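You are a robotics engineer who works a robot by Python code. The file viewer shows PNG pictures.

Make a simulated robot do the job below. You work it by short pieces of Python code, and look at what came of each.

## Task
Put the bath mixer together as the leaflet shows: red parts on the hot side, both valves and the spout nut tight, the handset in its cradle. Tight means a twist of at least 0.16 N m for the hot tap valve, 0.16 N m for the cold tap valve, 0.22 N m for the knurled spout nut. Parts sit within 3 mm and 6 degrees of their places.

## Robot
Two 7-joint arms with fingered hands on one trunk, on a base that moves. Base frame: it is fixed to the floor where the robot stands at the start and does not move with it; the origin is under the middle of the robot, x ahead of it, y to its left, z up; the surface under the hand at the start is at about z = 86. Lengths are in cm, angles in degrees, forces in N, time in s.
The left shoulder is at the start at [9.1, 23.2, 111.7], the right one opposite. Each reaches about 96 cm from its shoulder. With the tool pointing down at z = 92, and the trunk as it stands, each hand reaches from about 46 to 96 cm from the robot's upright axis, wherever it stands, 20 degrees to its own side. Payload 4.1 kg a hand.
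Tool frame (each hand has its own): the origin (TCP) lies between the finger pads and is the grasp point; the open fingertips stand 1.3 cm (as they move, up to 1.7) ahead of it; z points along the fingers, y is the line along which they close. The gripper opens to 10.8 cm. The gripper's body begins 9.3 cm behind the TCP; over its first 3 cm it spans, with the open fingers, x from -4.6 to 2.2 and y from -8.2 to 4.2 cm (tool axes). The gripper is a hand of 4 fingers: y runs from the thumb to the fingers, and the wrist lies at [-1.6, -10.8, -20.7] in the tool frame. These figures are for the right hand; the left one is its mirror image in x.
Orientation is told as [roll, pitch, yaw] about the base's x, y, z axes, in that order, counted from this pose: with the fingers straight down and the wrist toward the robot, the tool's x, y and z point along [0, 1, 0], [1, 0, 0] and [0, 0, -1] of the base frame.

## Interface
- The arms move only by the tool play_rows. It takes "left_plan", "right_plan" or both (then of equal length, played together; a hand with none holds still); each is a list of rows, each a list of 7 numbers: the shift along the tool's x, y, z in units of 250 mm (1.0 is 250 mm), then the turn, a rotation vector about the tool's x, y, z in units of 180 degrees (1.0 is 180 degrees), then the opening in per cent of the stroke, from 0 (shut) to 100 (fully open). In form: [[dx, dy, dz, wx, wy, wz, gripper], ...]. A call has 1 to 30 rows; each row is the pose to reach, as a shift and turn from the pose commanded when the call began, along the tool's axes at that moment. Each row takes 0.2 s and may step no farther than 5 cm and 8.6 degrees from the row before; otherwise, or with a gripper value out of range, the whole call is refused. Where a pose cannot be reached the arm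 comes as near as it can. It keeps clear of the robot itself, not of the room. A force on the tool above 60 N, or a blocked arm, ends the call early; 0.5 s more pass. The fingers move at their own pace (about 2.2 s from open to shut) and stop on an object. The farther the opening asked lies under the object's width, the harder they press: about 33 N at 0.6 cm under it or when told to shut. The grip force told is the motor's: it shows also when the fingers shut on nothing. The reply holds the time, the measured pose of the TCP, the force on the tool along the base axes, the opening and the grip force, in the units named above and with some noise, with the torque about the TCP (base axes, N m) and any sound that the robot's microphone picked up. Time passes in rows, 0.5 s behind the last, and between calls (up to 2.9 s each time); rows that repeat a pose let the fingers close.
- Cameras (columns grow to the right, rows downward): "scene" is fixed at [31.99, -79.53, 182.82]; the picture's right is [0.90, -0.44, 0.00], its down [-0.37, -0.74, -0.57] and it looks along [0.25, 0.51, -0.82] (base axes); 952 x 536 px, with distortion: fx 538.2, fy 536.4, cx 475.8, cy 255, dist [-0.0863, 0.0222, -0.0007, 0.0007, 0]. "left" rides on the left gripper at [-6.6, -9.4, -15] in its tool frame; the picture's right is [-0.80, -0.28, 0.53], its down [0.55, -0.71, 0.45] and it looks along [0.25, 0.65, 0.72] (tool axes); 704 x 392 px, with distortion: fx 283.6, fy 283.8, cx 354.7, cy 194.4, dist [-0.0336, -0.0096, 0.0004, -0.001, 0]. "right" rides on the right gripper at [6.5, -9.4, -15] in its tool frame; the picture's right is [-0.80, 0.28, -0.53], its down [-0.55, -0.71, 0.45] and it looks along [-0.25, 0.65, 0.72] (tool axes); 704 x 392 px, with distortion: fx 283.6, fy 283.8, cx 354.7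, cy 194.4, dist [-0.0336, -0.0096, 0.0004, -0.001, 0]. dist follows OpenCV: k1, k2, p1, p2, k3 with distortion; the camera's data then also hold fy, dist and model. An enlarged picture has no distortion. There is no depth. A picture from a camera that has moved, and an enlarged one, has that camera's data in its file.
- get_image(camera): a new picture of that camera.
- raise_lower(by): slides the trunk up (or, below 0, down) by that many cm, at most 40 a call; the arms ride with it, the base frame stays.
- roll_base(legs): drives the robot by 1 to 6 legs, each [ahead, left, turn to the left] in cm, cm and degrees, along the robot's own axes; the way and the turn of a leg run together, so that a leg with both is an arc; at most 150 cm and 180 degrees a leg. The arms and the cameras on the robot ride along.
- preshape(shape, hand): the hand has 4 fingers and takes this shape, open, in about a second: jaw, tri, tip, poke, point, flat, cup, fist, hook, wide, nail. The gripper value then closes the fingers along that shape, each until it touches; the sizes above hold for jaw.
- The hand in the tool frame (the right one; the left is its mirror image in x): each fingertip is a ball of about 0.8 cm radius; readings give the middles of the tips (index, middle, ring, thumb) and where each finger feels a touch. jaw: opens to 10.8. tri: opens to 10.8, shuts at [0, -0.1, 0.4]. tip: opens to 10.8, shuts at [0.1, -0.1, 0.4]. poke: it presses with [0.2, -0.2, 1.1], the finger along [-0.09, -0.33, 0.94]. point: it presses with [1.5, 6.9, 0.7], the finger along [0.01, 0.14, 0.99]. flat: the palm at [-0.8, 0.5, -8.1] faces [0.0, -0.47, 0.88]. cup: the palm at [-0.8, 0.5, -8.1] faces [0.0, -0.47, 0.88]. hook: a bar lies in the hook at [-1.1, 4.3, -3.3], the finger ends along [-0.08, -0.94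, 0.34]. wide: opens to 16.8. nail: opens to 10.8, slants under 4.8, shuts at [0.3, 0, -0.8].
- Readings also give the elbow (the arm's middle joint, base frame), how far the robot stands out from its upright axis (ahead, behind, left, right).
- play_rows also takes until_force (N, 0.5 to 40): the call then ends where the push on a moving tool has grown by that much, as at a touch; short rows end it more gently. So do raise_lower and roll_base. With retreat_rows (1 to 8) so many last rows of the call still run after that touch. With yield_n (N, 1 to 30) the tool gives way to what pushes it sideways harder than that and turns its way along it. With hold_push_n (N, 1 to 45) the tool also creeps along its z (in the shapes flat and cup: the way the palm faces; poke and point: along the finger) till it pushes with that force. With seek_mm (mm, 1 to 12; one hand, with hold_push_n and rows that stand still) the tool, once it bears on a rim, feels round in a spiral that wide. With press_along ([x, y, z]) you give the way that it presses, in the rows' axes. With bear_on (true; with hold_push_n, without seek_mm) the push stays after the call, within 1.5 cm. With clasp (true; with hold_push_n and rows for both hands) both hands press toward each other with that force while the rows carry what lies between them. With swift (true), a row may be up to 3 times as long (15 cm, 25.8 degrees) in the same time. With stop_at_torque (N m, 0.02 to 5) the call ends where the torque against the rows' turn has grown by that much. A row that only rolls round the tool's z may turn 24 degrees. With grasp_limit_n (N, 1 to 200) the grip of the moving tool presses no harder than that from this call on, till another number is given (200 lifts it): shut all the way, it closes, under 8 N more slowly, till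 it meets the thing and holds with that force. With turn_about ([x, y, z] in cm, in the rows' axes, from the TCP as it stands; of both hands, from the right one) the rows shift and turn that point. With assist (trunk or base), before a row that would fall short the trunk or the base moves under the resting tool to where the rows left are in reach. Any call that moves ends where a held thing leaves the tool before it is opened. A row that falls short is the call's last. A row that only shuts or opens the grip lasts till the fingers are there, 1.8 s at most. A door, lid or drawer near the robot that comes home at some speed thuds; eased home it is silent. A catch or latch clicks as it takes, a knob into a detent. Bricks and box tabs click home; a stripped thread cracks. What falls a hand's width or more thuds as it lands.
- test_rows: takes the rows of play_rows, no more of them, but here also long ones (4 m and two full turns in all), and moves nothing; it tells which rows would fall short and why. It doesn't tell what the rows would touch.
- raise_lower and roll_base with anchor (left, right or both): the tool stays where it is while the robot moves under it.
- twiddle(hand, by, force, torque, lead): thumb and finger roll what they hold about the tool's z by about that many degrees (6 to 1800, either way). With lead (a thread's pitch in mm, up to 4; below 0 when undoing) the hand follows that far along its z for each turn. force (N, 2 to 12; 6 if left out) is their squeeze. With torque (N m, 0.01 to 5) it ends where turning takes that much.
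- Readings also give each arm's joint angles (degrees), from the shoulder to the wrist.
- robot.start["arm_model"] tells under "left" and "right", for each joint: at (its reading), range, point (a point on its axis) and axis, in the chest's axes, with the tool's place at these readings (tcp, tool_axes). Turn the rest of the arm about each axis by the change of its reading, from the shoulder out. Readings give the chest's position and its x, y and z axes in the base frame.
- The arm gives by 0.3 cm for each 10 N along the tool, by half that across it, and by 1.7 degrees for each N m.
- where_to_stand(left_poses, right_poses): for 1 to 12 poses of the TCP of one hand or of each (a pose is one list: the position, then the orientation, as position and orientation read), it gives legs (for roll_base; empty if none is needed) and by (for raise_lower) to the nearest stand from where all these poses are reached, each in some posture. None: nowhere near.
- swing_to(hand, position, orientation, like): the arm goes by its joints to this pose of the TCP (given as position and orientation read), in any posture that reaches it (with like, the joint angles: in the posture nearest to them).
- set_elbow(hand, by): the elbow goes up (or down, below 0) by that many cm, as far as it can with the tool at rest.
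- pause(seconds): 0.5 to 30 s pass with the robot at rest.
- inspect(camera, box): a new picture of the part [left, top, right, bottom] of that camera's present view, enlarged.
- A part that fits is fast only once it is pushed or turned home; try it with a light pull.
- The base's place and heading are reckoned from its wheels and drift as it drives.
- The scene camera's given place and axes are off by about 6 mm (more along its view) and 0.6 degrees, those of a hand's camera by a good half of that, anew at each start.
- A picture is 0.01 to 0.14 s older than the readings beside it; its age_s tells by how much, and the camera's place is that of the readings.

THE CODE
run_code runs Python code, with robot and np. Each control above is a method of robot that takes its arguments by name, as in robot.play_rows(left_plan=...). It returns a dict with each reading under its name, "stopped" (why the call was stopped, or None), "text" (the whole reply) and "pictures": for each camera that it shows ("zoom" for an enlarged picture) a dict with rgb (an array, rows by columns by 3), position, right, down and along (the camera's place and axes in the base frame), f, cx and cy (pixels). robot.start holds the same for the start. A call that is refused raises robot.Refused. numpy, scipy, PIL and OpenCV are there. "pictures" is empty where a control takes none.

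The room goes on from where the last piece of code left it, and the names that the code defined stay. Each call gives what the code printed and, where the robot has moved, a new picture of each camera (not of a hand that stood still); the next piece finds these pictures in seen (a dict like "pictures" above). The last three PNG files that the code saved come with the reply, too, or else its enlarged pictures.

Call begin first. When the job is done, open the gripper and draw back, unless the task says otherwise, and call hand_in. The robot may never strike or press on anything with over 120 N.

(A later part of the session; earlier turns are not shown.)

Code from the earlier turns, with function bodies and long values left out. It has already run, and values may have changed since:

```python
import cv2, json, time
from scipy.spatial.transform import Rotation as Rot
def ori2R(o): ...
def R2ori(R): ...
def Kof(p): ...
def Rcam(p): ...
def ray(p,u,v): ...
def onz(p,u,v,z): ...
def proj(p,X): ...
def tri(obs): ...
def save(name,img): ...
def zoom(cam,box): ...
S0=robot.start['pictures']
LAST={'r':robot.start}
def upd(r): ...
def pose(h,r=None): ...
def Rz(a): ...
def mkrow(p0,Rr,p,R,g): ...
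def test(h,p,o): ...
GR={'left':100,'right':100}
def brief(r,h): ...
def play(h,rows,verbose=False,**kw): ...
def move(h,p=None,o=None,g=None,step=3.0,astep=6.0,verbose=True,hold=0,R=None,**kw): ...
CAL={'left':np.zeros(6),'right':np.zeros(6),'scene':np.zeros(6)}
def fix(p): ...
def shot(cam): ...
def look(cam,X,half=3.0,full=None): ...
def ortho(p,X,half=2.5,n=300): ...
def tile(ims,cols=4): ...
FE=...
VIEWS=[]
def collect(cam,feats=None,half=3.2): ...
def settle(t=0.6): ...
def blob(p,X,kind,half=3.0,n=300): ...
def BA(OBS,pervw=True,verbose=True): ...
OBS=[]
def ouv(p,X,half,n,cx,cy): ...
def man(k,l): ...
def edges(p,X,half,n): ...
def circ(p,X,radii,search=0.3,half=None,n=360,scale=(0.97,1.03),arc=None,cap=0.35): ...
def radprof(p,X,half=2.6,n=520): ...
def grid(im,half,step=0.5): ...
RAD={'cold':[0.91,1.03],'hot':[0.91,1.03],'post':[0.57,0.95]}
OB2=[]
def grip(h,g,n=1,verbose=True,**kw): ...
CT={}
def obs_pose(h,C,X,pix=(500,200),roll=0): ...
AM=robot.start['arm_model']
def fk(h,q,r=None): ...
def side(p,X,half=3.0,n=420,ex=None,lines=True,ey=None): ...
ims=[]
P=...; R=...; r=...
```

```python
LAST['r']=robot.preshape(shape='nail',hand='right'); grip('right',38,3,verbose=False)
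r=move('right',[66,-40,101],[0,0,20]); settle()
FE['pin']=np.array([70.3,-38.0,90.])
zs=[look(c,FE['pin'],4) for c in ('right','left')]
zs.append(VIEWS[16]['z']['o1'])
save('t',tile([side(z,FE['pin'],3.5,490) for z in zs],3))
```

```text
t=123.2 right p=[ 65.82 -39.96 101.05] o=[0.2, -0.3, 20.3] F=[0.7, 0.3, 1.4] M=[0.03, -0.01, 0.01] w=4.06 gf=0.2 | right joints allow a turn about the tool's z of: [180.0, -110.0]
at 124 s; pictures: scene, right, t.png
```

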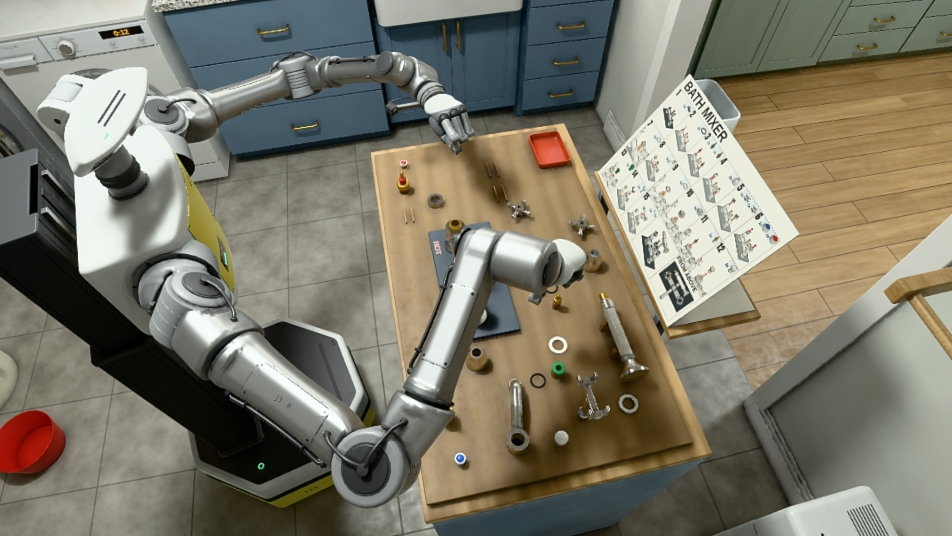

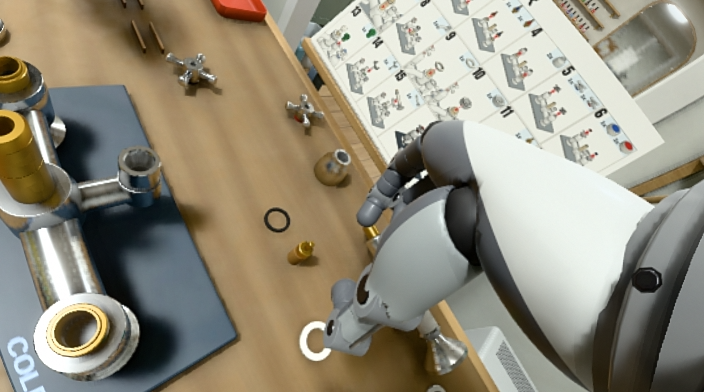

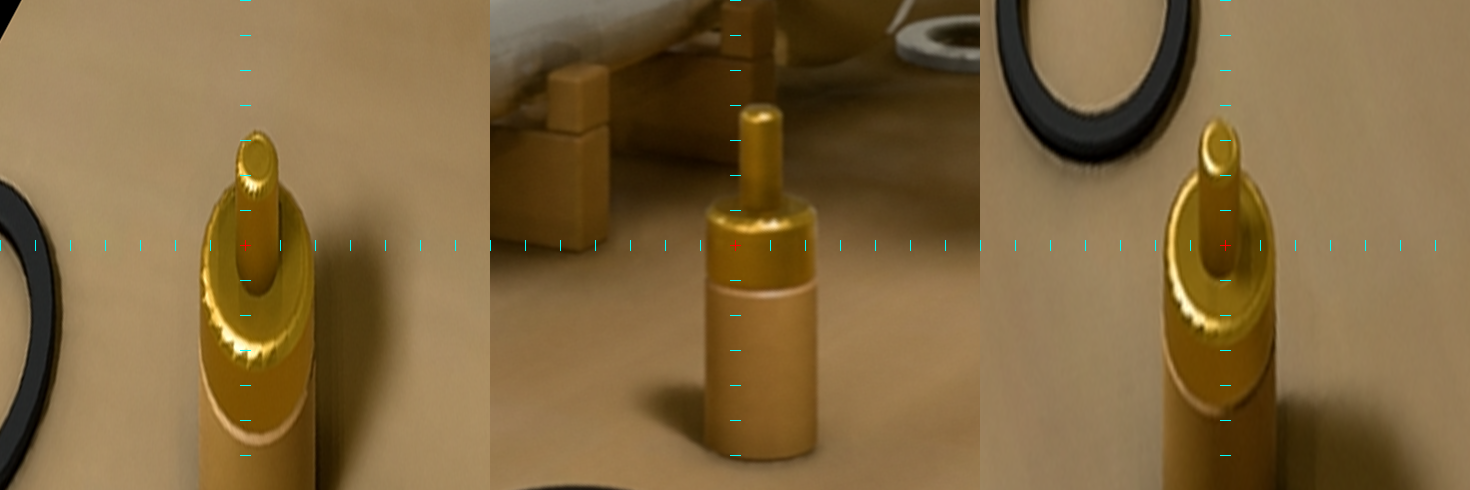

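```python
def goto(h,p,o=None,R=None,tol=0.06,n=3,step=3.0,verbose=True,**kw):
    R=R if R is not None else (pose(h)[1] if o is None else ori2R(o)); p=np.array(p,float)
    r=move(h,p,R=R,step=step,verbose=False,hold=1,**kw)
    if r.get('stopped'): return r
    for i in range(n):
        r=settle(0.5); P,Rm=pose(h)
        if np.linalg.norm(P-p)<tol and np.degrees(Rot.from_matrix(Rm.T@R).magnitude())<0.25: break
        r=move(h,p,R=R,verbose=False,hold=1,**kw)
        if r.get('stopped'): return r
    if verbose: print(brief(r,h).split(' | '+h+' joints')[0])
    return r
def intool(h,X):
    P,R=pose(h); return R.T@(np.array(X,float)-P)
def tcp_for(X,off,o):
    return np.array(X,float)-ori2R(o)@np.array(off,float)
o=[0,0,20]
r=goto('right',tcp_for(FE['o1'],[0.1,-0.05,8],o),o)
r=goto('right',tcp_for(FE['o1'],[0.1,-0.05,1.5],o),o,step=1.5)
z=look('right',FE['o1'],3); c=circ(z,FE['o1'],[1.09,1.54]); print(c['X'],c['s'],intool('right',c['X']))
save('t',tile([z['rgb'],c['im'],look('left',FE['o1']+[0,0,2],4)['rgb'],look('scene',FE['o1']+[0,0,2],4)['rgb'][70:460,120:820]],2))
```

```text
t=128.6 right p=[ 71.6  -33.88  95.16] o=[0.0, 0.2, 20.2] F=[-0.8, -0.4, 0.1] M=[-0.02, -0.01, -0.01] w=4.06 gf=0.0
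t=134.3 right p=[ 71.63 -33.77  88.61] o=[0.0, -0.2, 19.6] F=[-0.4, 0.6, 0.4] M=[-0.03, 0.01, 0.01] w=4.06 gf=0.1
[ 71.46 -33.79  87.19] 1.004 [ 0.04 -0.17  1.42]
at 134 s; pictures: scene, right, t.png
```

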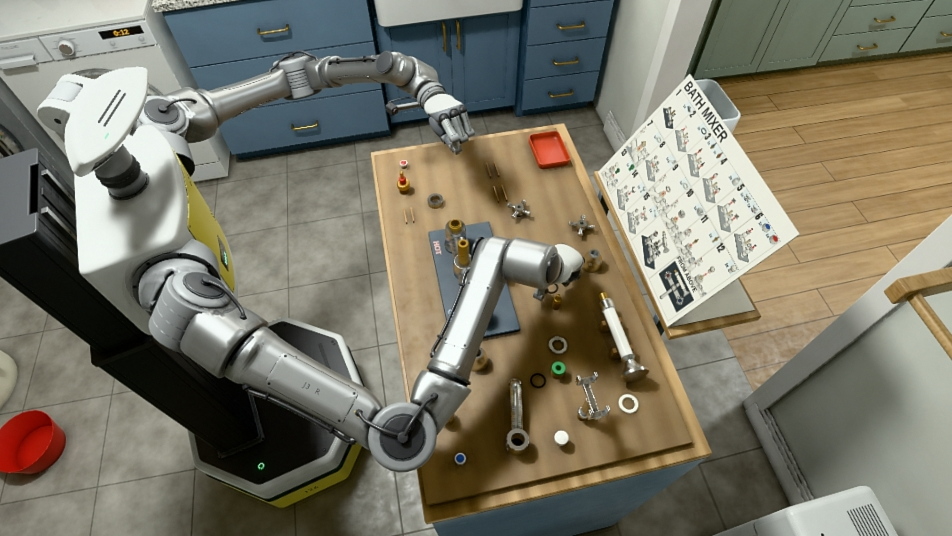

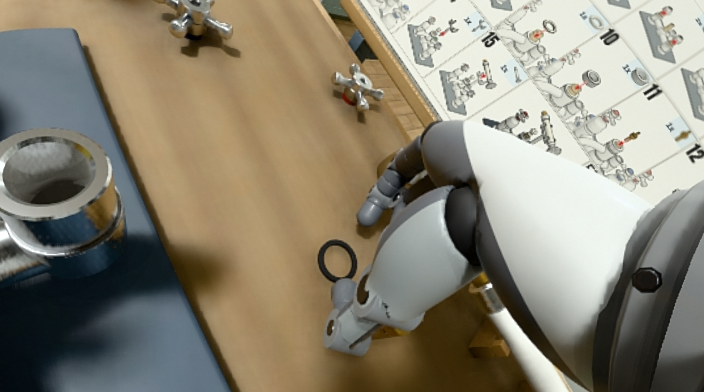

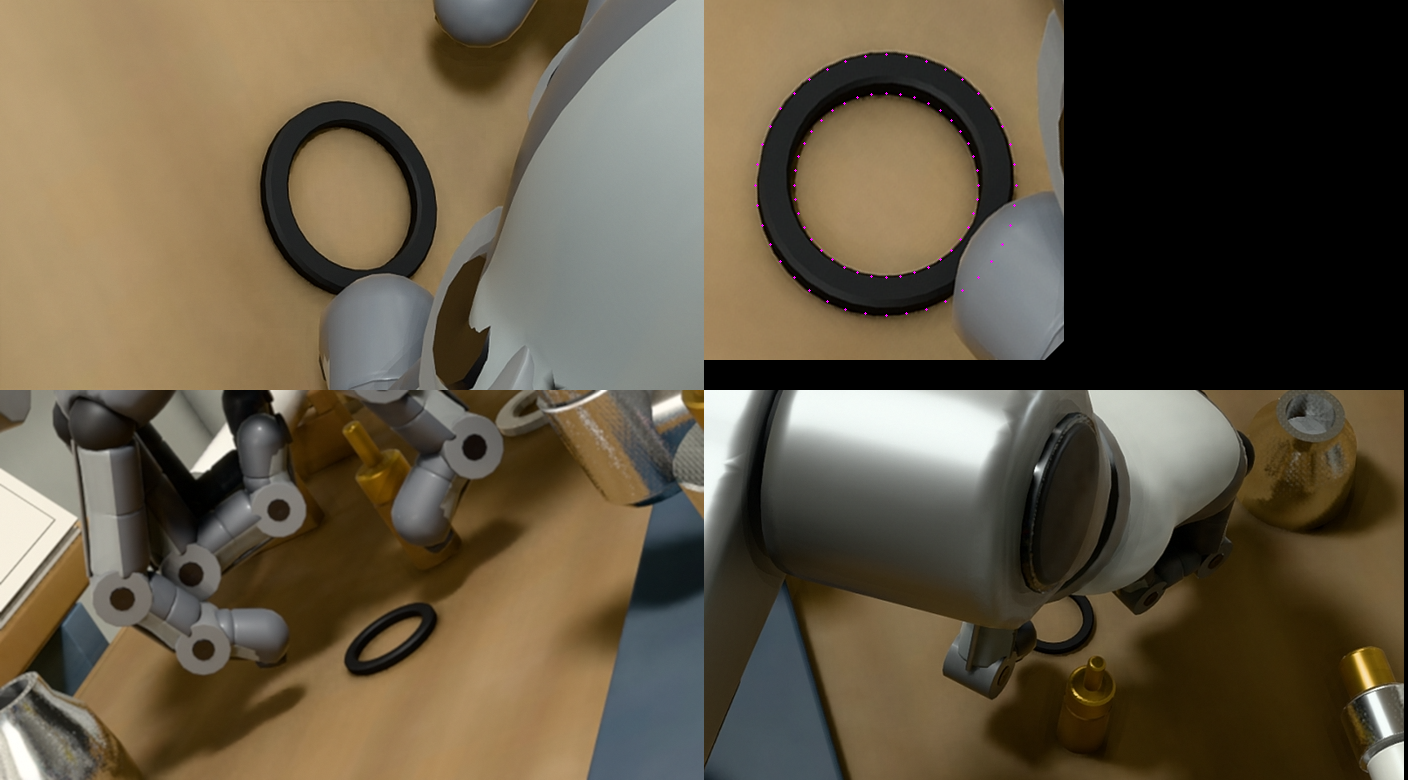

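```python
def rel(h,d,step=0.5,g=None,hold=0,verbose=True,frame='base',**kw):
    """shift by d (base axes) from the commanded pose"""
    d=np.array(d,float); R=pose(h)[1]; dt=R.T@d if frame=='base' else d
    if g is not None: GR[h]=g
    n=int(max(1,np.ceil(np.linalg.norm(d)/step-1e-9)))
    assert n+hold<=30
    rows=[[float(x) for x in dt*(i+1)/n/25]+[0,0,0,GR[h]] for i in range(n)]; rows+=[rows[-1]]*hold
    r=robot.play_rows(**{h+'_plan':rows},**kw); LAST['r']=r
    if verbose or r.get('stopped'): print(short(r,h))
    return r
def short(r,h):
    return ' | '.join(x for x in brief(r,h).split(' | ') if 'joints allow' not in x)
r=rel('right',[-0.08,-0.09,-1.0],0.25,until_force=3)
r=rel('right',[0,0,-0.9],0.06,until_force=2.5)
print(r['right_fingertips'])
z=look('right',FE['o1'],3); c=circ(z,FE['o1'],[1.09,1.54]); print(c['X'],c['s'],intool('right',c['X']))
save('t',tile([z['rgb'],side(look('left',FE['o1']+[0,0,1],4),FE['o1'],3.5,490,ex=-pose('right')[1][:,1])],2))
```

```text
t=135.8 right p=[ 71.47 -33.85  87.71] o=[0.0, -0.2, 19.6] F=[-0.1, -0.6, 0.5] M=[0.01, -0.04, 0.01] w=4.06 gf=0.1
t=138.3 right p=[ 71.39 -33.85  87.35] o=[0.0, -0.2, 19.6] F=[-0.4, 0.1, 2.0] M=[0.06, -0.05, 0.01] w=4.11 gf=0.1 STOP:stopped in row 10 (right hand): the force on the tool changed by as much as was asked; the commanded pose now lies on the row's line, as far along as the tool got | stopped in row 10 (right hand): the force on the tool changed by as much as was asked; the commanded pose now lies on the row's line, as far along as the tool got | right_touch: [[0.44, 2.52, 0.11], -, -, -]
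[[0.11, 2.75, -0.74], [-1.0, -0.36, -5.14], [-2.73, -0.85, -5.87], [-0.09, -2.93, -0.89]]
[ 71.62 -33.79  87.19] 1.0110000000000001 [-0.02  0.24  0.16]
at 138 s; pictures: scene, right, t.png
```

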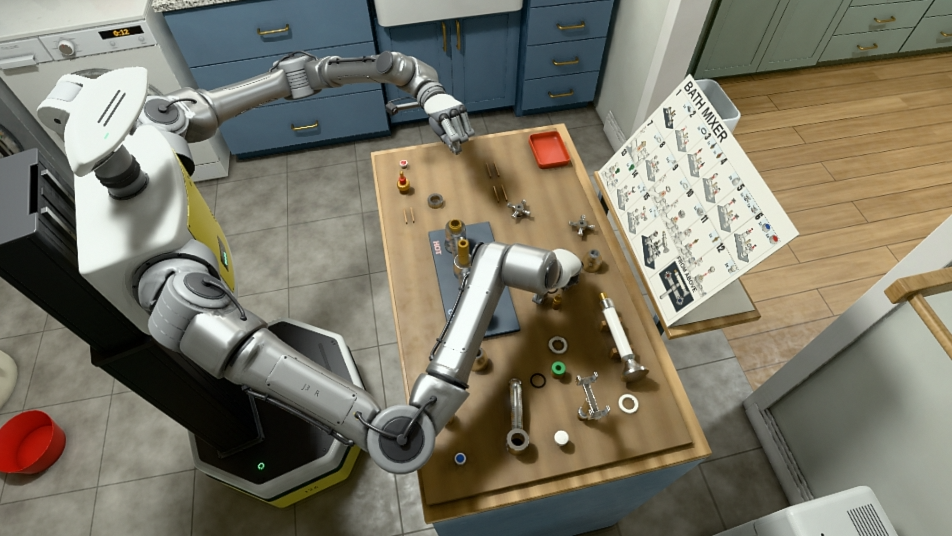

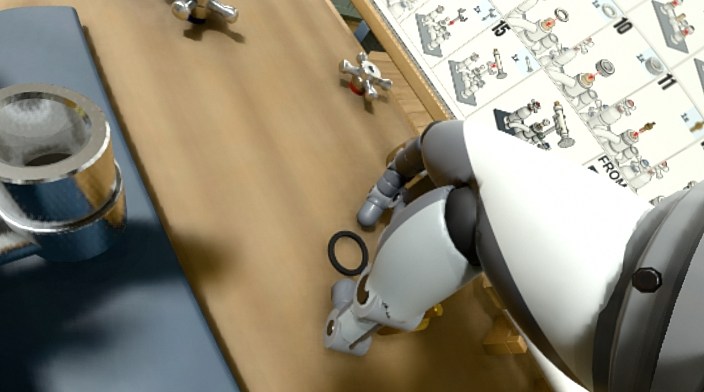

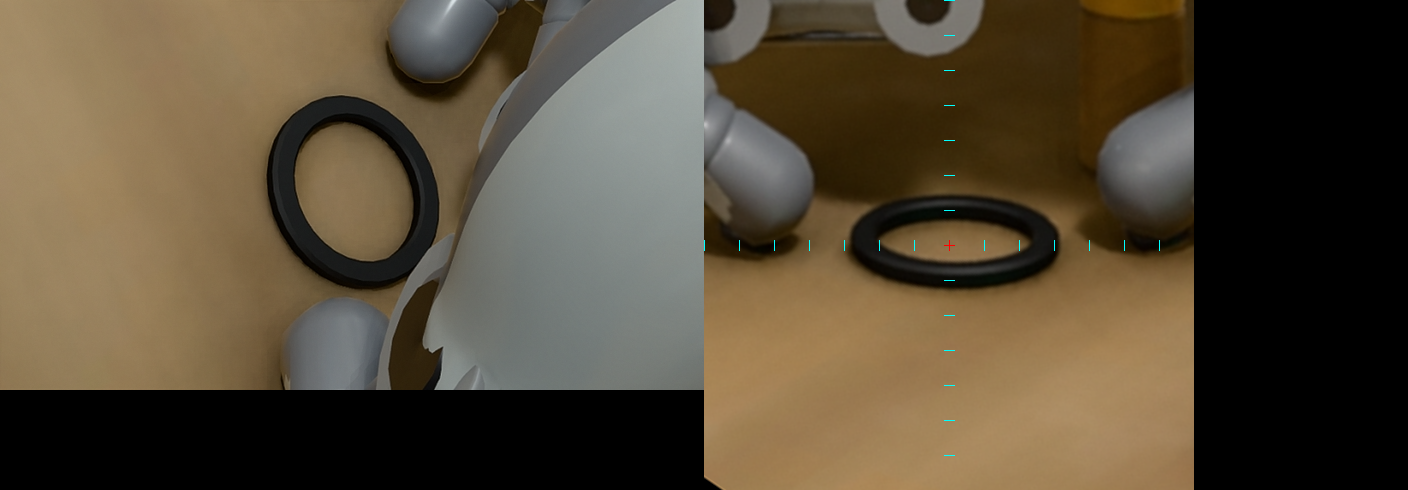

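```python
for v in VIEWS[:15:2]:
    P,R=pose('right',v['read']); o_,R_=v['full']['raw']; print(R.T@(o_-P),np.degrees(Rot.from_matrix(CT['right'][1].T@R.T@R_).as_rotvec()))
P,R=pose('right'); f=shot('right'); print('now',R.T@(f['raw'][0]-P))
z=look('right',P,3.5,f); im=z['rgb'].copy()
def drawball(im,p,X,r,col=(255,0,255)):
    d=X-p['position'];d/=np.linalg.norm(d);a=np.cross(d,[0,0,1]);a/=np.linalg.norm(a);b=np.cross(d,a)
    for t in np.linspace(0,2*np.pi,60):
        u,v=proj(p,X+r*(a*np.cos(t)+b*np.sin(t))); cv2.circle(im,(int(round(u)),int(round(v))),1,col,-1)
drawball(im,z,P+R@[0.14,2.77,-0.77],0.7); drawball(im,z,P+R@[-0.12,-2.93,-0.9],0.8)
z2=look('left',P,3.5); im2=z2['rgb'].copy()
drawball(im2,z2,P+R@[0.14,2.77,-0.77],0.7); drawball(im2,z2,P+R@[-0.12,-2.93,-0.9],0.8)
save('t',tile([im,im2],2))
r=settle(); print(short(r,'right'))
```

```text
[  6.5   -9.28 -14.95] [ 0.08 -0.27 -0.12]
[  6.58  -9.45 -14.96] [-0.02 -0.2  -0.04]
[  6.46  -9.32 -15.08] [ 0.05 -0.22 -0.05]
[  6.52  -9.25 -15.01] [-0.07 -0.27  0.13]
[  6.47  -9.53 -15.04] [ 0.09 -0.17  0.04]
[  6.44  -9.47 -15.02] [ 0.06 -0.24  0.01]
[  6.56  -9.37 -15.1 ] [-0.11 -0.27 -0.01]
[  6.51  -9.28 -15.14] [-0.12 -0.38  0.11]
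now [  6.46  -9.28 -15.12]
t=138.9 right p=[ 71.39 -33.86  87.39] o=[0.0, -0.3, 19.6] F=[-0.56, 0.63, 1.78] M=[0.02, -0.03, 0.0] w=4.08 gf=0.2 | right_touch: [[0.38, 2.63, 0.11], -, -, -]
at 139 s; pictures: scene, t.png
```

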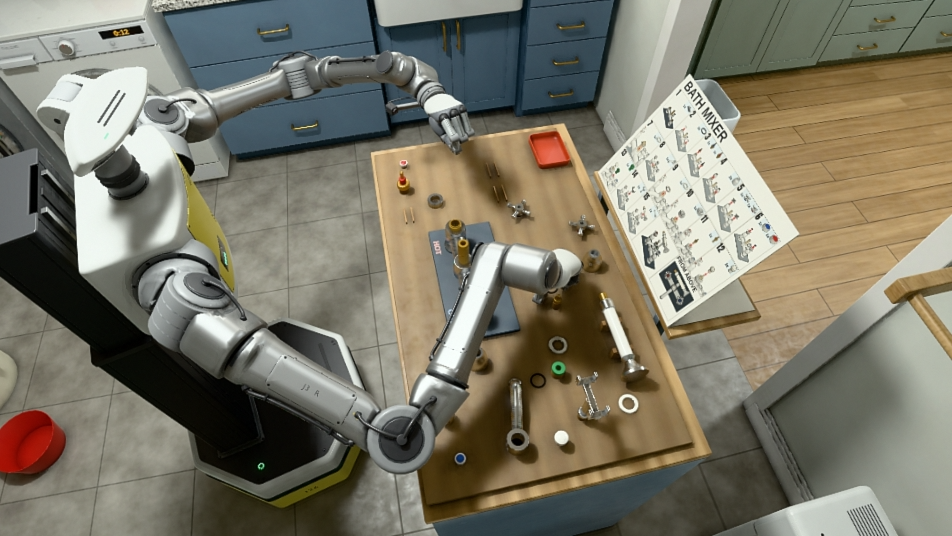

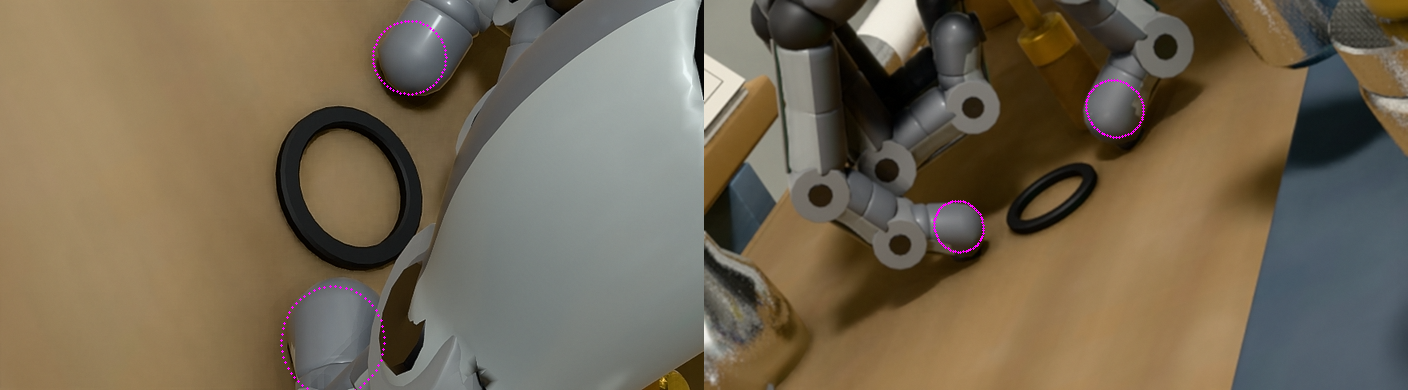

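```python
import copy
CAL0=copy.deepcopy(CAL); FE0=copy.deepcopy(FE)
MT={}
for h in ('left','right'):
    ts=[];Rs=[]
    for v in VIEWS:
        if v['cam']==h:
            P,R=pose(h,v['read']); o_,R_=v['full']['raw']; ts.append(R.T@(o_-P)); Rs.append(R.T@R_)
    MT[h]=(np.mean(ts,0),Rot.from_matrix(Rs).mean().as_matrix()); print(h,MT[h][0],np.std(ts,0),np.degrees((Rot.from_matrix(Rs).mean().inv()*Rot.from_matrix(Rs)).as_rotvec()).std(0))
def blend(p,read,w):
    h=p['cam']
    if h=='scene': return p
    P,R=pose(h,read); o2=P+R@MT[h][0]; R2=R@MT[h][1]; o1,R1=p['raw']; U,_,Vt=np.linalg.svd(R1); R1=U@Vt
    q=dict(p); q['raw']=(o1*(1-w)+o2*w,R1@Rot.from_rotvec(w*Rot.from_matrix(R1.T@R2).as_rotvec()).as_matrix()); return q
ALL=[o for o in OBS+OB2 if (o[0],o[1])!=(2,'cold')]
for w in (0,0.3,0.5,0.7,1):
    rr=BA([(i,k,blend(p,VIEWS[i]['read'],w),uv) for i,k,p,uv in ALL],verbose=False)
    print(w,np.sqrt((rr**2).mean()).round(3),CAL['right'],CAL['left'],FE['o1'],FE['cold'],FE['hot'])
```

```text
left [ -6.52  -9.37 -14.96] [0.08 0.03 0.07] [0.08 0.05 0.06]
right [  6.52  -9.35 -15.06] [0.05 0.1  0.08] [0.08 0.07 0.1 ]
0 0.06 [ 0.   -0.18  0.17 -0.04  0.31 -0.02] [-0.31 -0.19 -0.07 -0.13  0.03 -0.06] [ 71.52 -33.76  87.19] [ 53.79 -33.02  95.83] [ 58.21 -15.55  95.82]
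0.3 0.048 [ 0.01 -0.19  0.15 -0.05  0.3  -0.  ] [-0.33 -0.21 -0.08 -0.13  0.05 -0.05] [ 71.5  -33.76  87.23] [ 53.78 -33.01  95.87] [ 58.2  -15.55  95.86]
0.5 0.045 [ 0.02 -0.2   0.14 -0.06  0.3   0.01] [-0.34 -0.23 -0.09 -0.13  0.05 -0.03] [ 71.49 -33.76  87.25] [ 53.77 -33.01  95.89] [ 58.2  -15.55  95.88]
0.7 0.047 [ 0.02 -0.2   0.13 -0.07  0.29  0.02] [-0.35 -0.24 -0.09 -0.12  0.06 -0.02] [ 71.48 -33.75  87.27] [ 53.77 -33.    95.91] [ 58.19 -15.55  95.91]
1 0.059 [ 0.03 -0.21  0.11 -0.08  0.29  0.04] [-0.36 -0.25 -0.1  -0.11  0.06  0.  ] [ 71.46 -33.75  87.3 ] [ 53.76 -32.99  95.94] [ 58.19 -15.55  95.94]
at 139 s; pictures: none, as the robot has not moved
```

```python
rr=BA([(i,k,blend(p,VIEWS[i]['read'],0.5),uv) for i,k,p,uv in ALL]); ZT=87.12
def rb(p,w):
    q=dict(p); q['raw']=q.setdefault('raw0',q['raw']); q=blend(q,q['read'],w); return fix(q)
def _wrap(p,cam,w):
    p=dict(p); p['cam']=cam; p['raw']=(np.array(p['position'],float),Rcam(p)); p['read']=LAST['r']; p['w']=w; return rb(p,w)
def shot(cam,w=0.5): return _wrap(robot.get_image(camera=cam)['pictures'][cam],cam,w)
BASEP={'scene':shot('scene')}
def campose(cam):
    if cam=='scene': return BASEP['scene']
    p=dict(S0[cam]); p['cam']=cam; P,R=pose(cam); p['raw']=(P+R@MT[cam][0],R@MT[cam][1]); return fix(p)
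def look(cam,X,half=3.0,full=None,w=0.5):
    full=campose(cam)
    X=np.array(X,float); dz=(X-full['position'])@full['along']
    c=(X-full['position'])@Rcam(full)
    if dz<2 or np.hypot(c[0],c[1])/c[2]>1.5: return None
    u,v=proj(full,X); Hh,Ww=full['rgb'].shape[:2]
    if not(0<u<Ww and 0<v<Hh): return None
    hh=min(max(half*full['f']/dz,Hh/12),Hh/2-1); hw=hh*Ww/Hh
    u=np.clip(u,hw,Ww-hw); v=np.clip(v,hh,Hh-hh)
    return _wrap(zoom(cam,[u-hw,v-hh,u+hw,v+hh]),cam,w)
P,R=pose('right'); z=look('right',P,3.5,w=1); im=z['rgb'].copy()
drawball(im,z,P+R@[0.14,2.77,-0.77],0.7); drawball(im,z,P+R@[-0.12,-2.93,-0.9],0.8)
c=circ(z,FE['o1'],[1.09,1.54]); print(c['X'],c['s'],intool('right',c['X']))
r=grip('right',0,10,grasp_limit_n=5,hold_push_n=3)
P,R=pose('right'); z=look('right',P,3,w=1)
save('t',tile([im,z['rgb'],side(look('left',FE['o1']+[0,0,1],4),FE['o1'],2.8,390,ex=-R[:,1])],2))
```

```text
left [-0.34 -0.23 -0.09 -0.13  0.05 -0.03] [0.06 0.06 0.07 0.07 0.07 0.06]
right [ 0.02 -0.2   0.14 -0.06  0.3   0.01] [0.06 0.06 0.06 0.08 0.06 0.05]
scene [-0.09 -0.08 -0.51  0.48 -0.26  0.18] [0.2  0.21 0.12 0.11 0.1  0.07]
capB [ 39.35 -57.21  88.78] [0.06 0.04 0.16]
capR [57.04 12.47 88.86] [0.06 0.07 0.13]
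cold [ 53.77 -33.01  95.89] [0.03 0.03 0.07]
green [ 62.67 -50.75  89.63] [0.04 0.04 0.08]
hot [ 58.2  -15.55  95.88] [0.03 0.03 0.07]
o1 [ 71.49 -33.76  87.25] [0.04 0.04 0.08]
o2 [ 58.74 -50.45  87.27] [0.04 0.03 0.08]
post [ 55.99 -24.27 100.85] [0.03 0.03 0.07]
w1 [ 65.85 -45.81  87.49] [0.04 0.04 0.08]
w2 [ 71.3  -61.88  87.49] [0.05 0.05 0.09]
rms raw 0.04509838530052918 rms fit 0.008217876463633306
[ 71.47 -33.73  87.25] 1.008 [0.09 0.12 0.14]
t=142.5 right p=[ 71.35 -33.89  87.36] o=[0.0, -0.2, 19.5] F=[-0.66, -0.01, 3.22] M=[0.01, -0.01, 0.0] w=2.16 gf=4.9 | right joints allow a turn about the tool's z of: [160.0, -110.0] | right_touch: [[0.11, 1.47, -0.15], -, -, [0.4, -1.45, 0.03]] [[0.19, 1.87, -0.78], [-0.89, -0.26, -6.19], [-2.73, -0.59, -6.85], [0.07, -1.85, -0.88]]
at 143 s; pictures: scene, right, t.png
```

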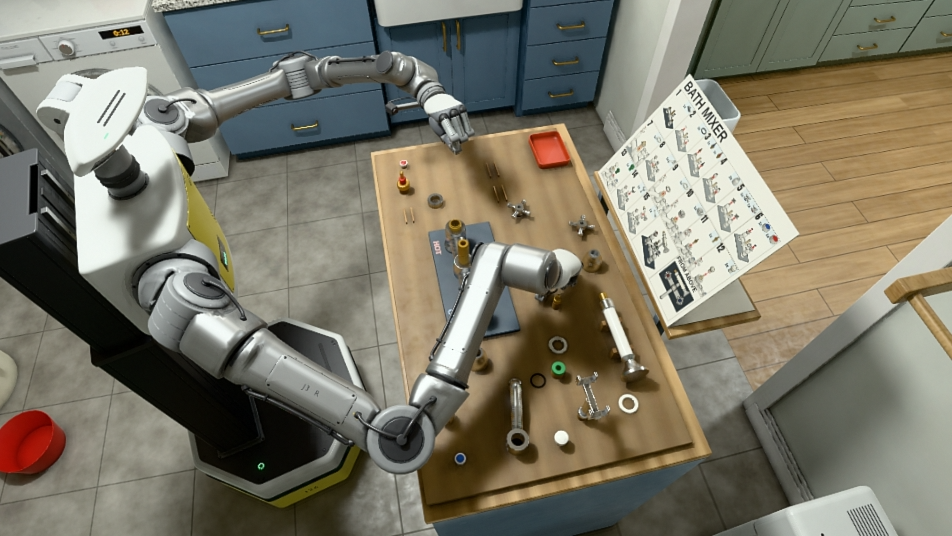

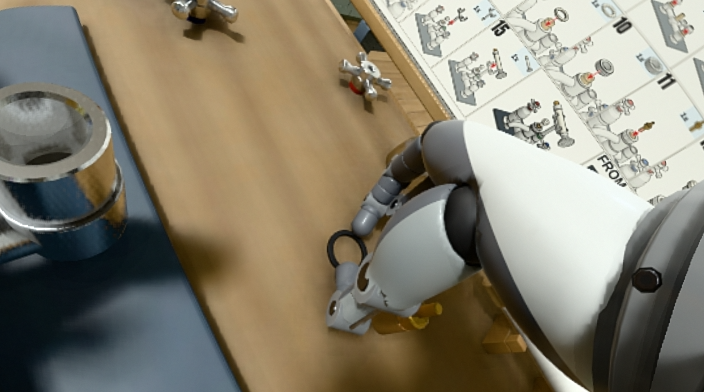

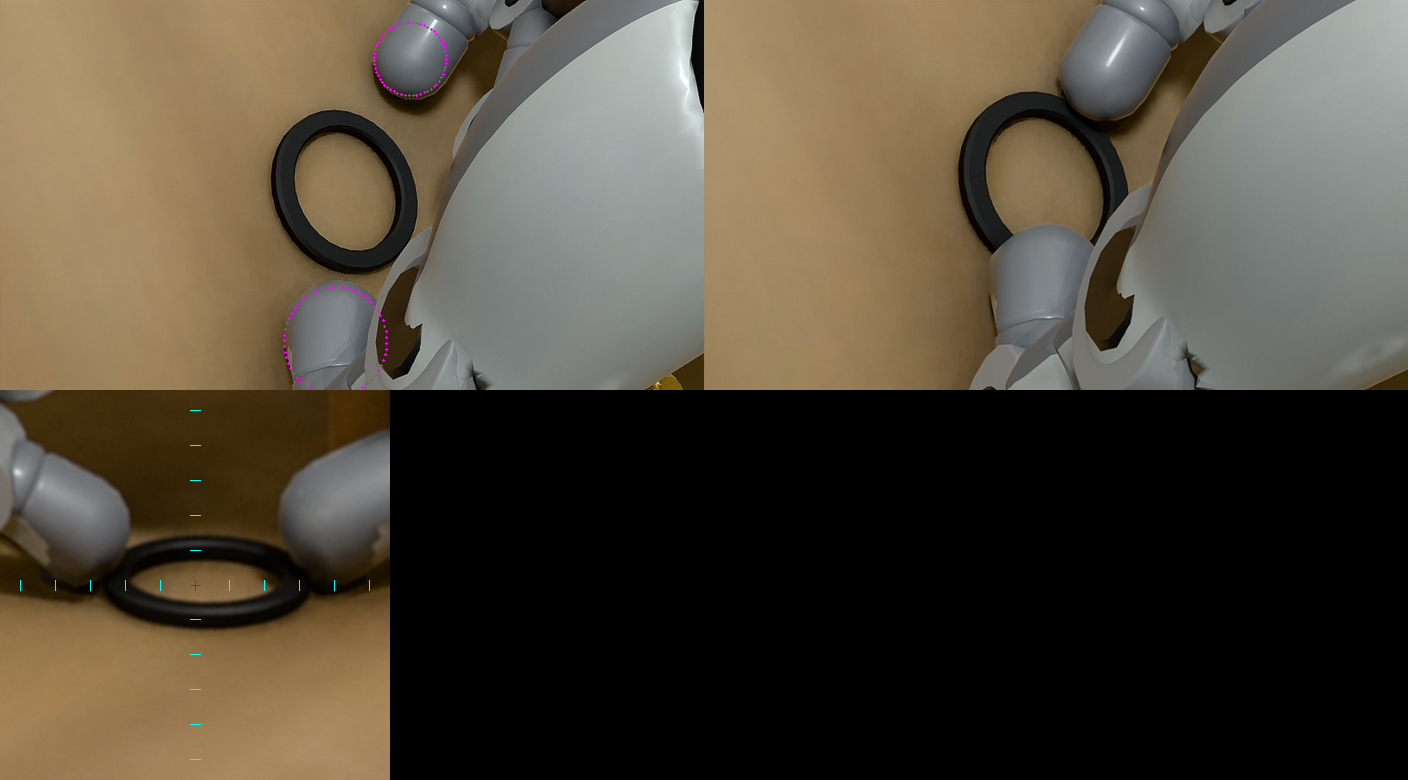

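```python
r=rel('right',[0,0,2.4],0.4)
P,R=pose('right'); z=look('right',P,3,w=1)
save('t',tile([z['rgb'],side(look('left',P,4),P,2.8,390,ex=-R[:,1])],2))
```

```text
t=144.8 right p=[ 71.54 -33.84  89.65] o=[0.0, -0.2, 19.6] F=[0.3, 0.8, -1.2] M=[-0.02, 0.04, -0.03] w=2.1 gf=3.2 | right_touch: [[0.09, 1.5, 0.07], -, -, [0.44, -1.35, 0.01]]
at 145 s; pictures: scene, right, t.png
```

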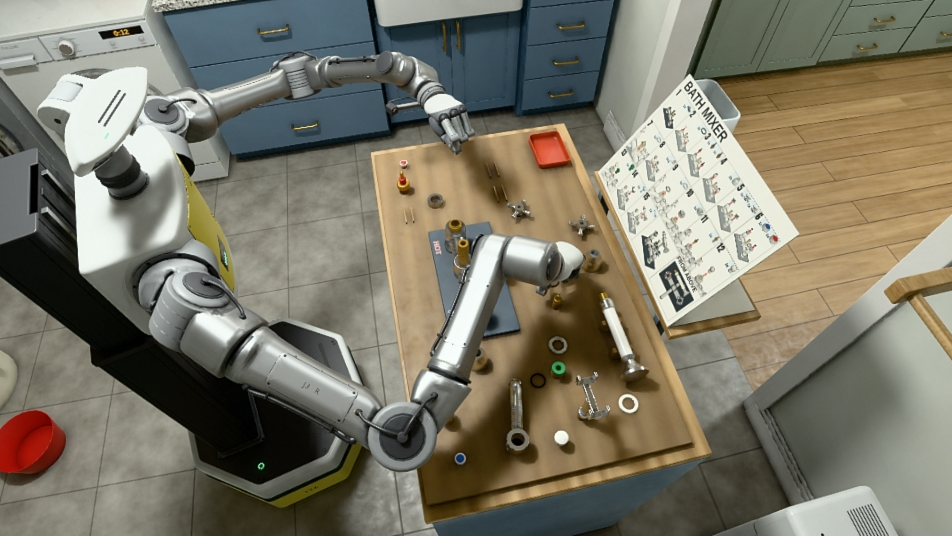

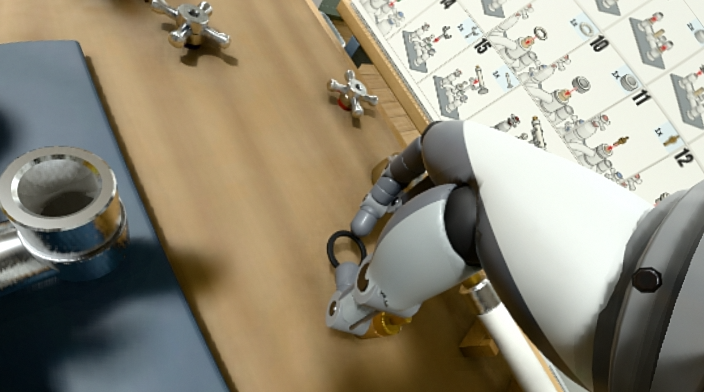

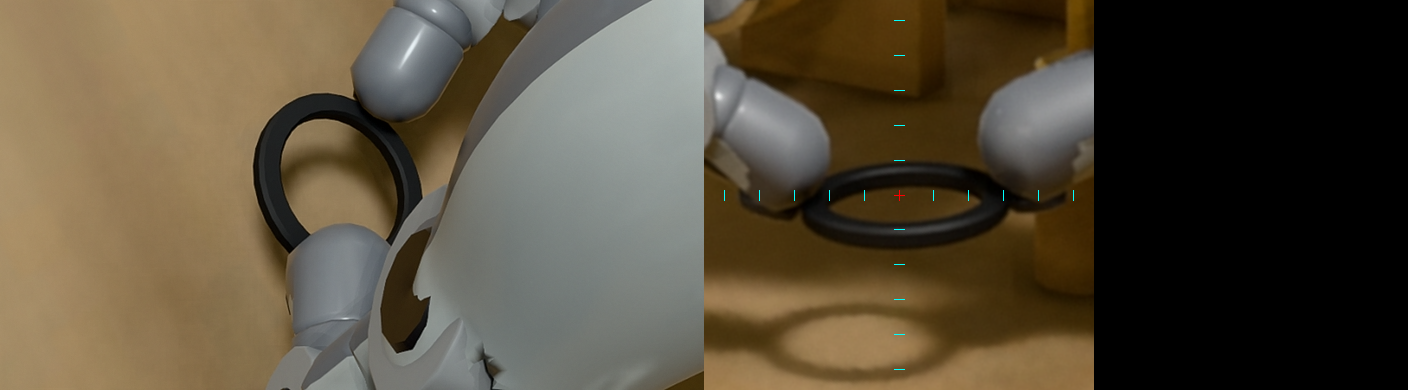

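```python
def held(h,guess,radii,half=3,search=0.4,z=None,**kw):
    """centre of a level circle in the hand, at the tool depth of guess"""
    P,R=pose(h); X=P+R@np.array(guess,float); z=z or look(h,X,half,w=1); c=circ(z,X,radii,search,**kw); c['t']=intool(h,c['X']); return c
c=held('right',[0.1,0.1,0.08],[1.09,1.54]); print(c['t'],c['s']); off=c['t']
r=rel('right',[0,0,14],0.8)
o=[0,0,15]
T=tcp_for(FE['hot'],off,o)
r=move('right',[T[0],T[1],104],o,step=1.5,astep=3)
r=goto('right',T+[0,0,1.5],o,step=1.0,n=1); settle()
z=look('right',FE['hot']+[0,0,0.8],3,w=1)
c=held('right',off,[1.09,1.54],z=z); s=circ(z,FE['hot'],RAD['hot'],0.3); print(c['t'],c['s'],s['X'],s['s'],'ring-seat',c['X']-s['X'])
zl=look('left',FE['hot']+[0,0,0.8],3)
save('t',tile([z['rgb'],side(zl,FE['hot']+[0,0,0.5],2.8,390),c['im'],s['im']],2))
```

```text
[0.2  0.11 0.08] 0.977
t=148.9 right p=[ 71.52 -33.92 103.58] o=[0.0, -0.2, 19.5] F=[-0.3, -0.7, 0.0] M=[0.0, 0.01, 0.02] w=2.1 gf=2.5 | right_touch: [[0.1, 1.57, -0.04], -, -, [0.41, -1.44, 0.03]]
t=152.5 right p=[ 58.07 -15.7  103.89] o=[-0.1, 0.2, 15.4] F=[-0.6, 0.3, 0.0] M=[0.01, -0.02, 0.0] w=1.96 gf=3.2 | right joints allow a turn about the tool's z of: [150.0, -220.0] | right_touch: [[0.04, 1.42, -0.04], -, -, [0.33, -1.46, -0.02]]
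t=156.0 right p=[ 58.13 -15.81  97.44] o=[0.4, 0.0, 15.0] F=[0.7, -0.1, 0.8] M=[0.02, 0.0, 0.02] w=1.96 gf=3.4
[0.22 0.06 0.08] 0.981 [ 58.49 -15.41  95.88] 0.966 ring-seat [-0.35 -0.17  1.49]
at 157 s; pictures: scene, right, t.png
```

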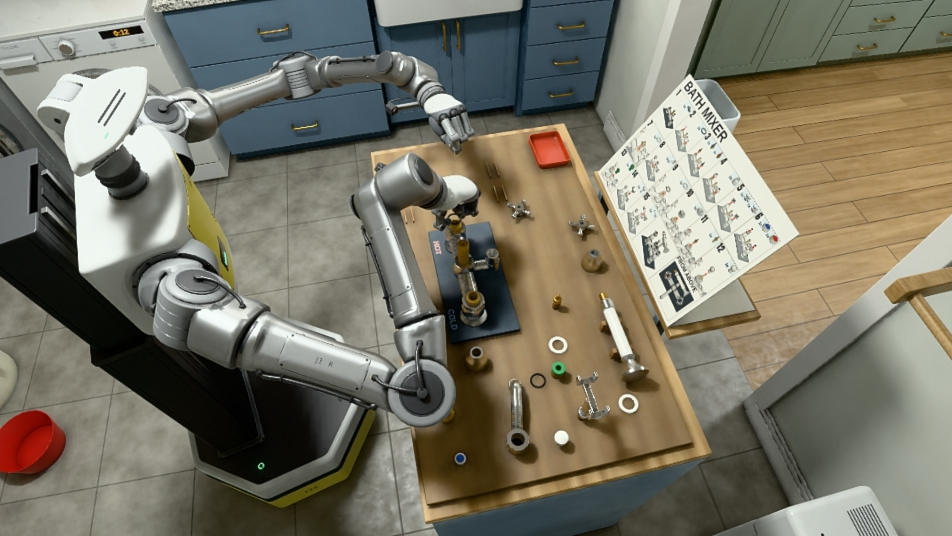

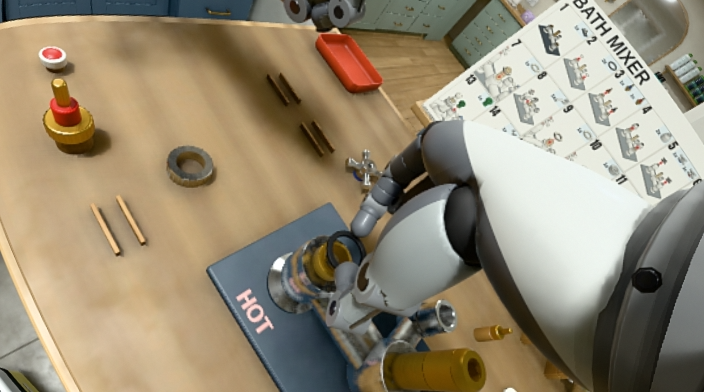

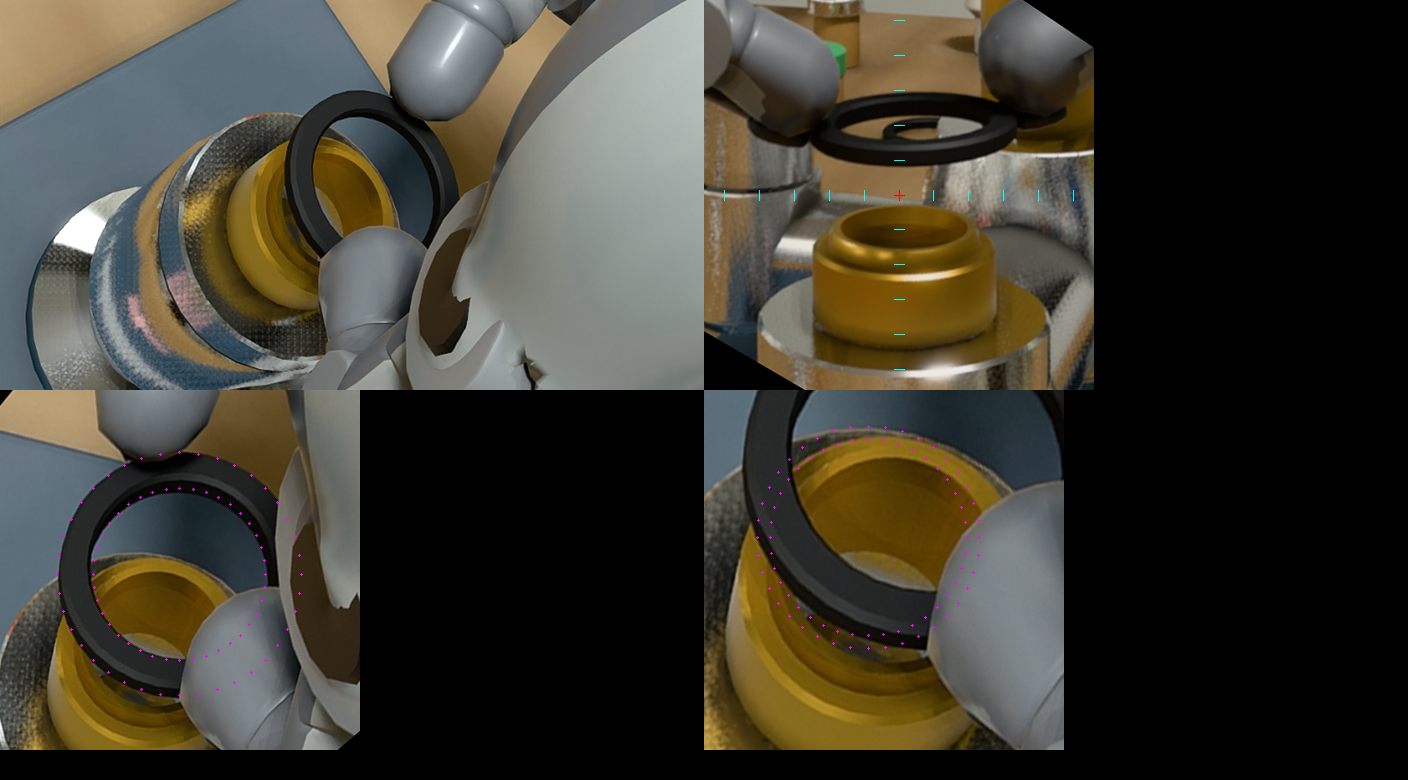

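```python
def brassmask(im):
    g=cv2.GaussianBlur(im,(0,0),1).astype(float); R_,G_,B_=g[...,0],g[...,1],g[...,2]
    return ((R_-B_)/(R_+B_+1)>0.42)&(R_>45)
_edges=edges; MASK=[None]
def edges(p,X,half,n):
    im,gx,gy=_edges(p,X,half,n)
    if MASK[0] is not None:
        m=cv2.erode(MASK[0](im).astype(np.uint8),np.ones((7,7),np.uint8))>0; gx[~m]=0; gy[~m]=0
    return im,gx,gy
def circm(p,X,radii,search,mask,**kw):
    MASK[0]=mask
    try: return circ(p,X,radii,search,**kw)
    finally: MASK[0]=None
s=circm(z,FE['hot'],RAD['hot'],0.25,brassmask,scale=(1,1)); print(s['X'],c['X']-s['X'])
zs=look('scene',FE['hot']+[0,0,0.8],3)
save('t',tile([s['im'],side(z,FE['hot']+[0,0,0.5],2.8,560),side(zs,FE['hot']+[0,0,0.5],2.8,560)],3))
```

```text
[ 58.3  -15.61  95.88] [-0.16  0.04  1.49]
at 157 s; pictures: t.png
```

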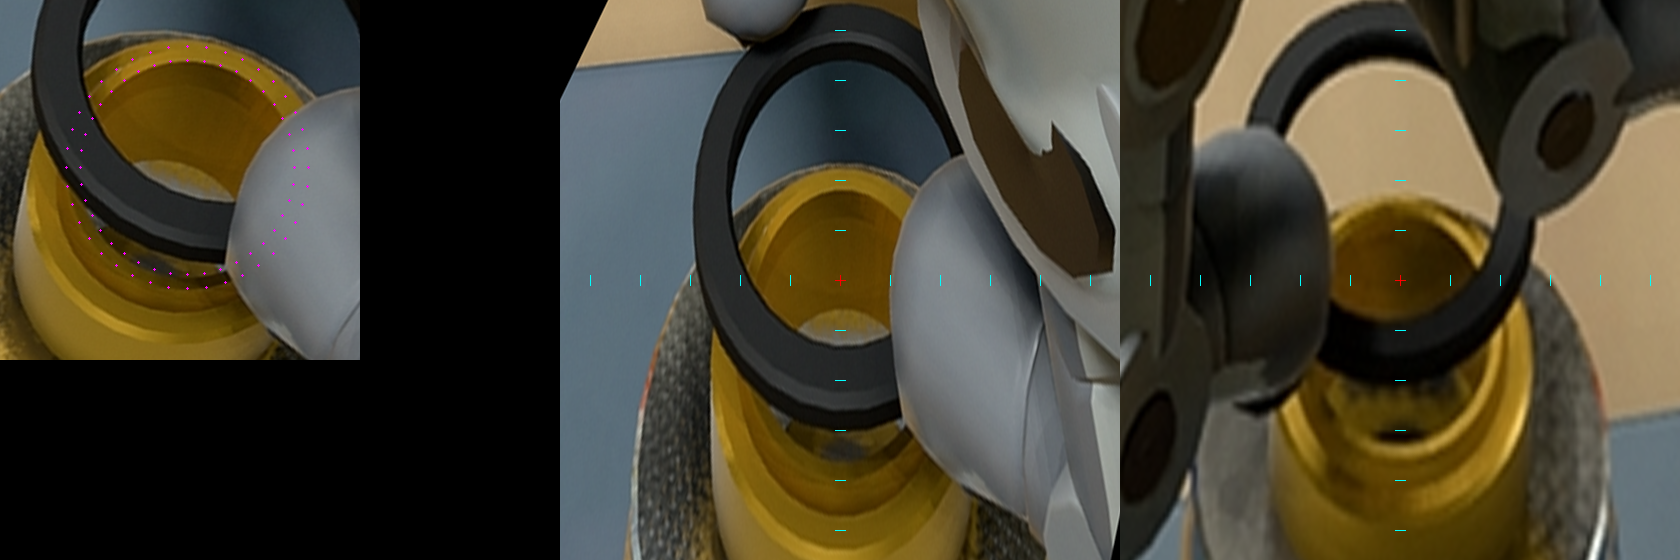

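```python
def views(X,half=2.5,n=500,cams=('left','right','scene'),name='t'):
    zs=[look(c,X,half*1.15,w=0.5) for c in cams]; ims=[]
    for c,z in zip(cams,zs):
        if z is None: continue
        d=np.array(X)-z['position']; ex=np.array([d[1],-d[0]])/np.hypot(d[0],d[1]); print(c,'right=',ex,'elev',round(np.degrees(np.arctan2(-d[2],np.hypot(d[0],d[1])))),end='; ')
        ims.append(side(z,X,half,n))
    print(f'{n/2/half:.0f}px/cm'); save(name,tile(ims,3)); return zs
r=rel('right',[0.13,-0.02,-1.05],0.2,hold=2)
zs=views(FE['hot'])
```

```text
t=158.7 right p=[ 58.27 -15.84  96.36] o=[0.4, 0.0, 15.0] F=[0.13, -0.08, -0.22] M=[-0.04, -0.02, 0.0] w=1.92 gf=2.9 | right_touch: [[0.1, 1.43, 0.05], -, -, [0.44, -1.45, 0.01]]
left right= [-1.   -0.04] elev 18; right right= [-0.33 -0.95] elev 55; scene right= [ 0.92 -0.38] elev 52; 100px/cm
at 159 s; pictures: scene, right, t.png
```

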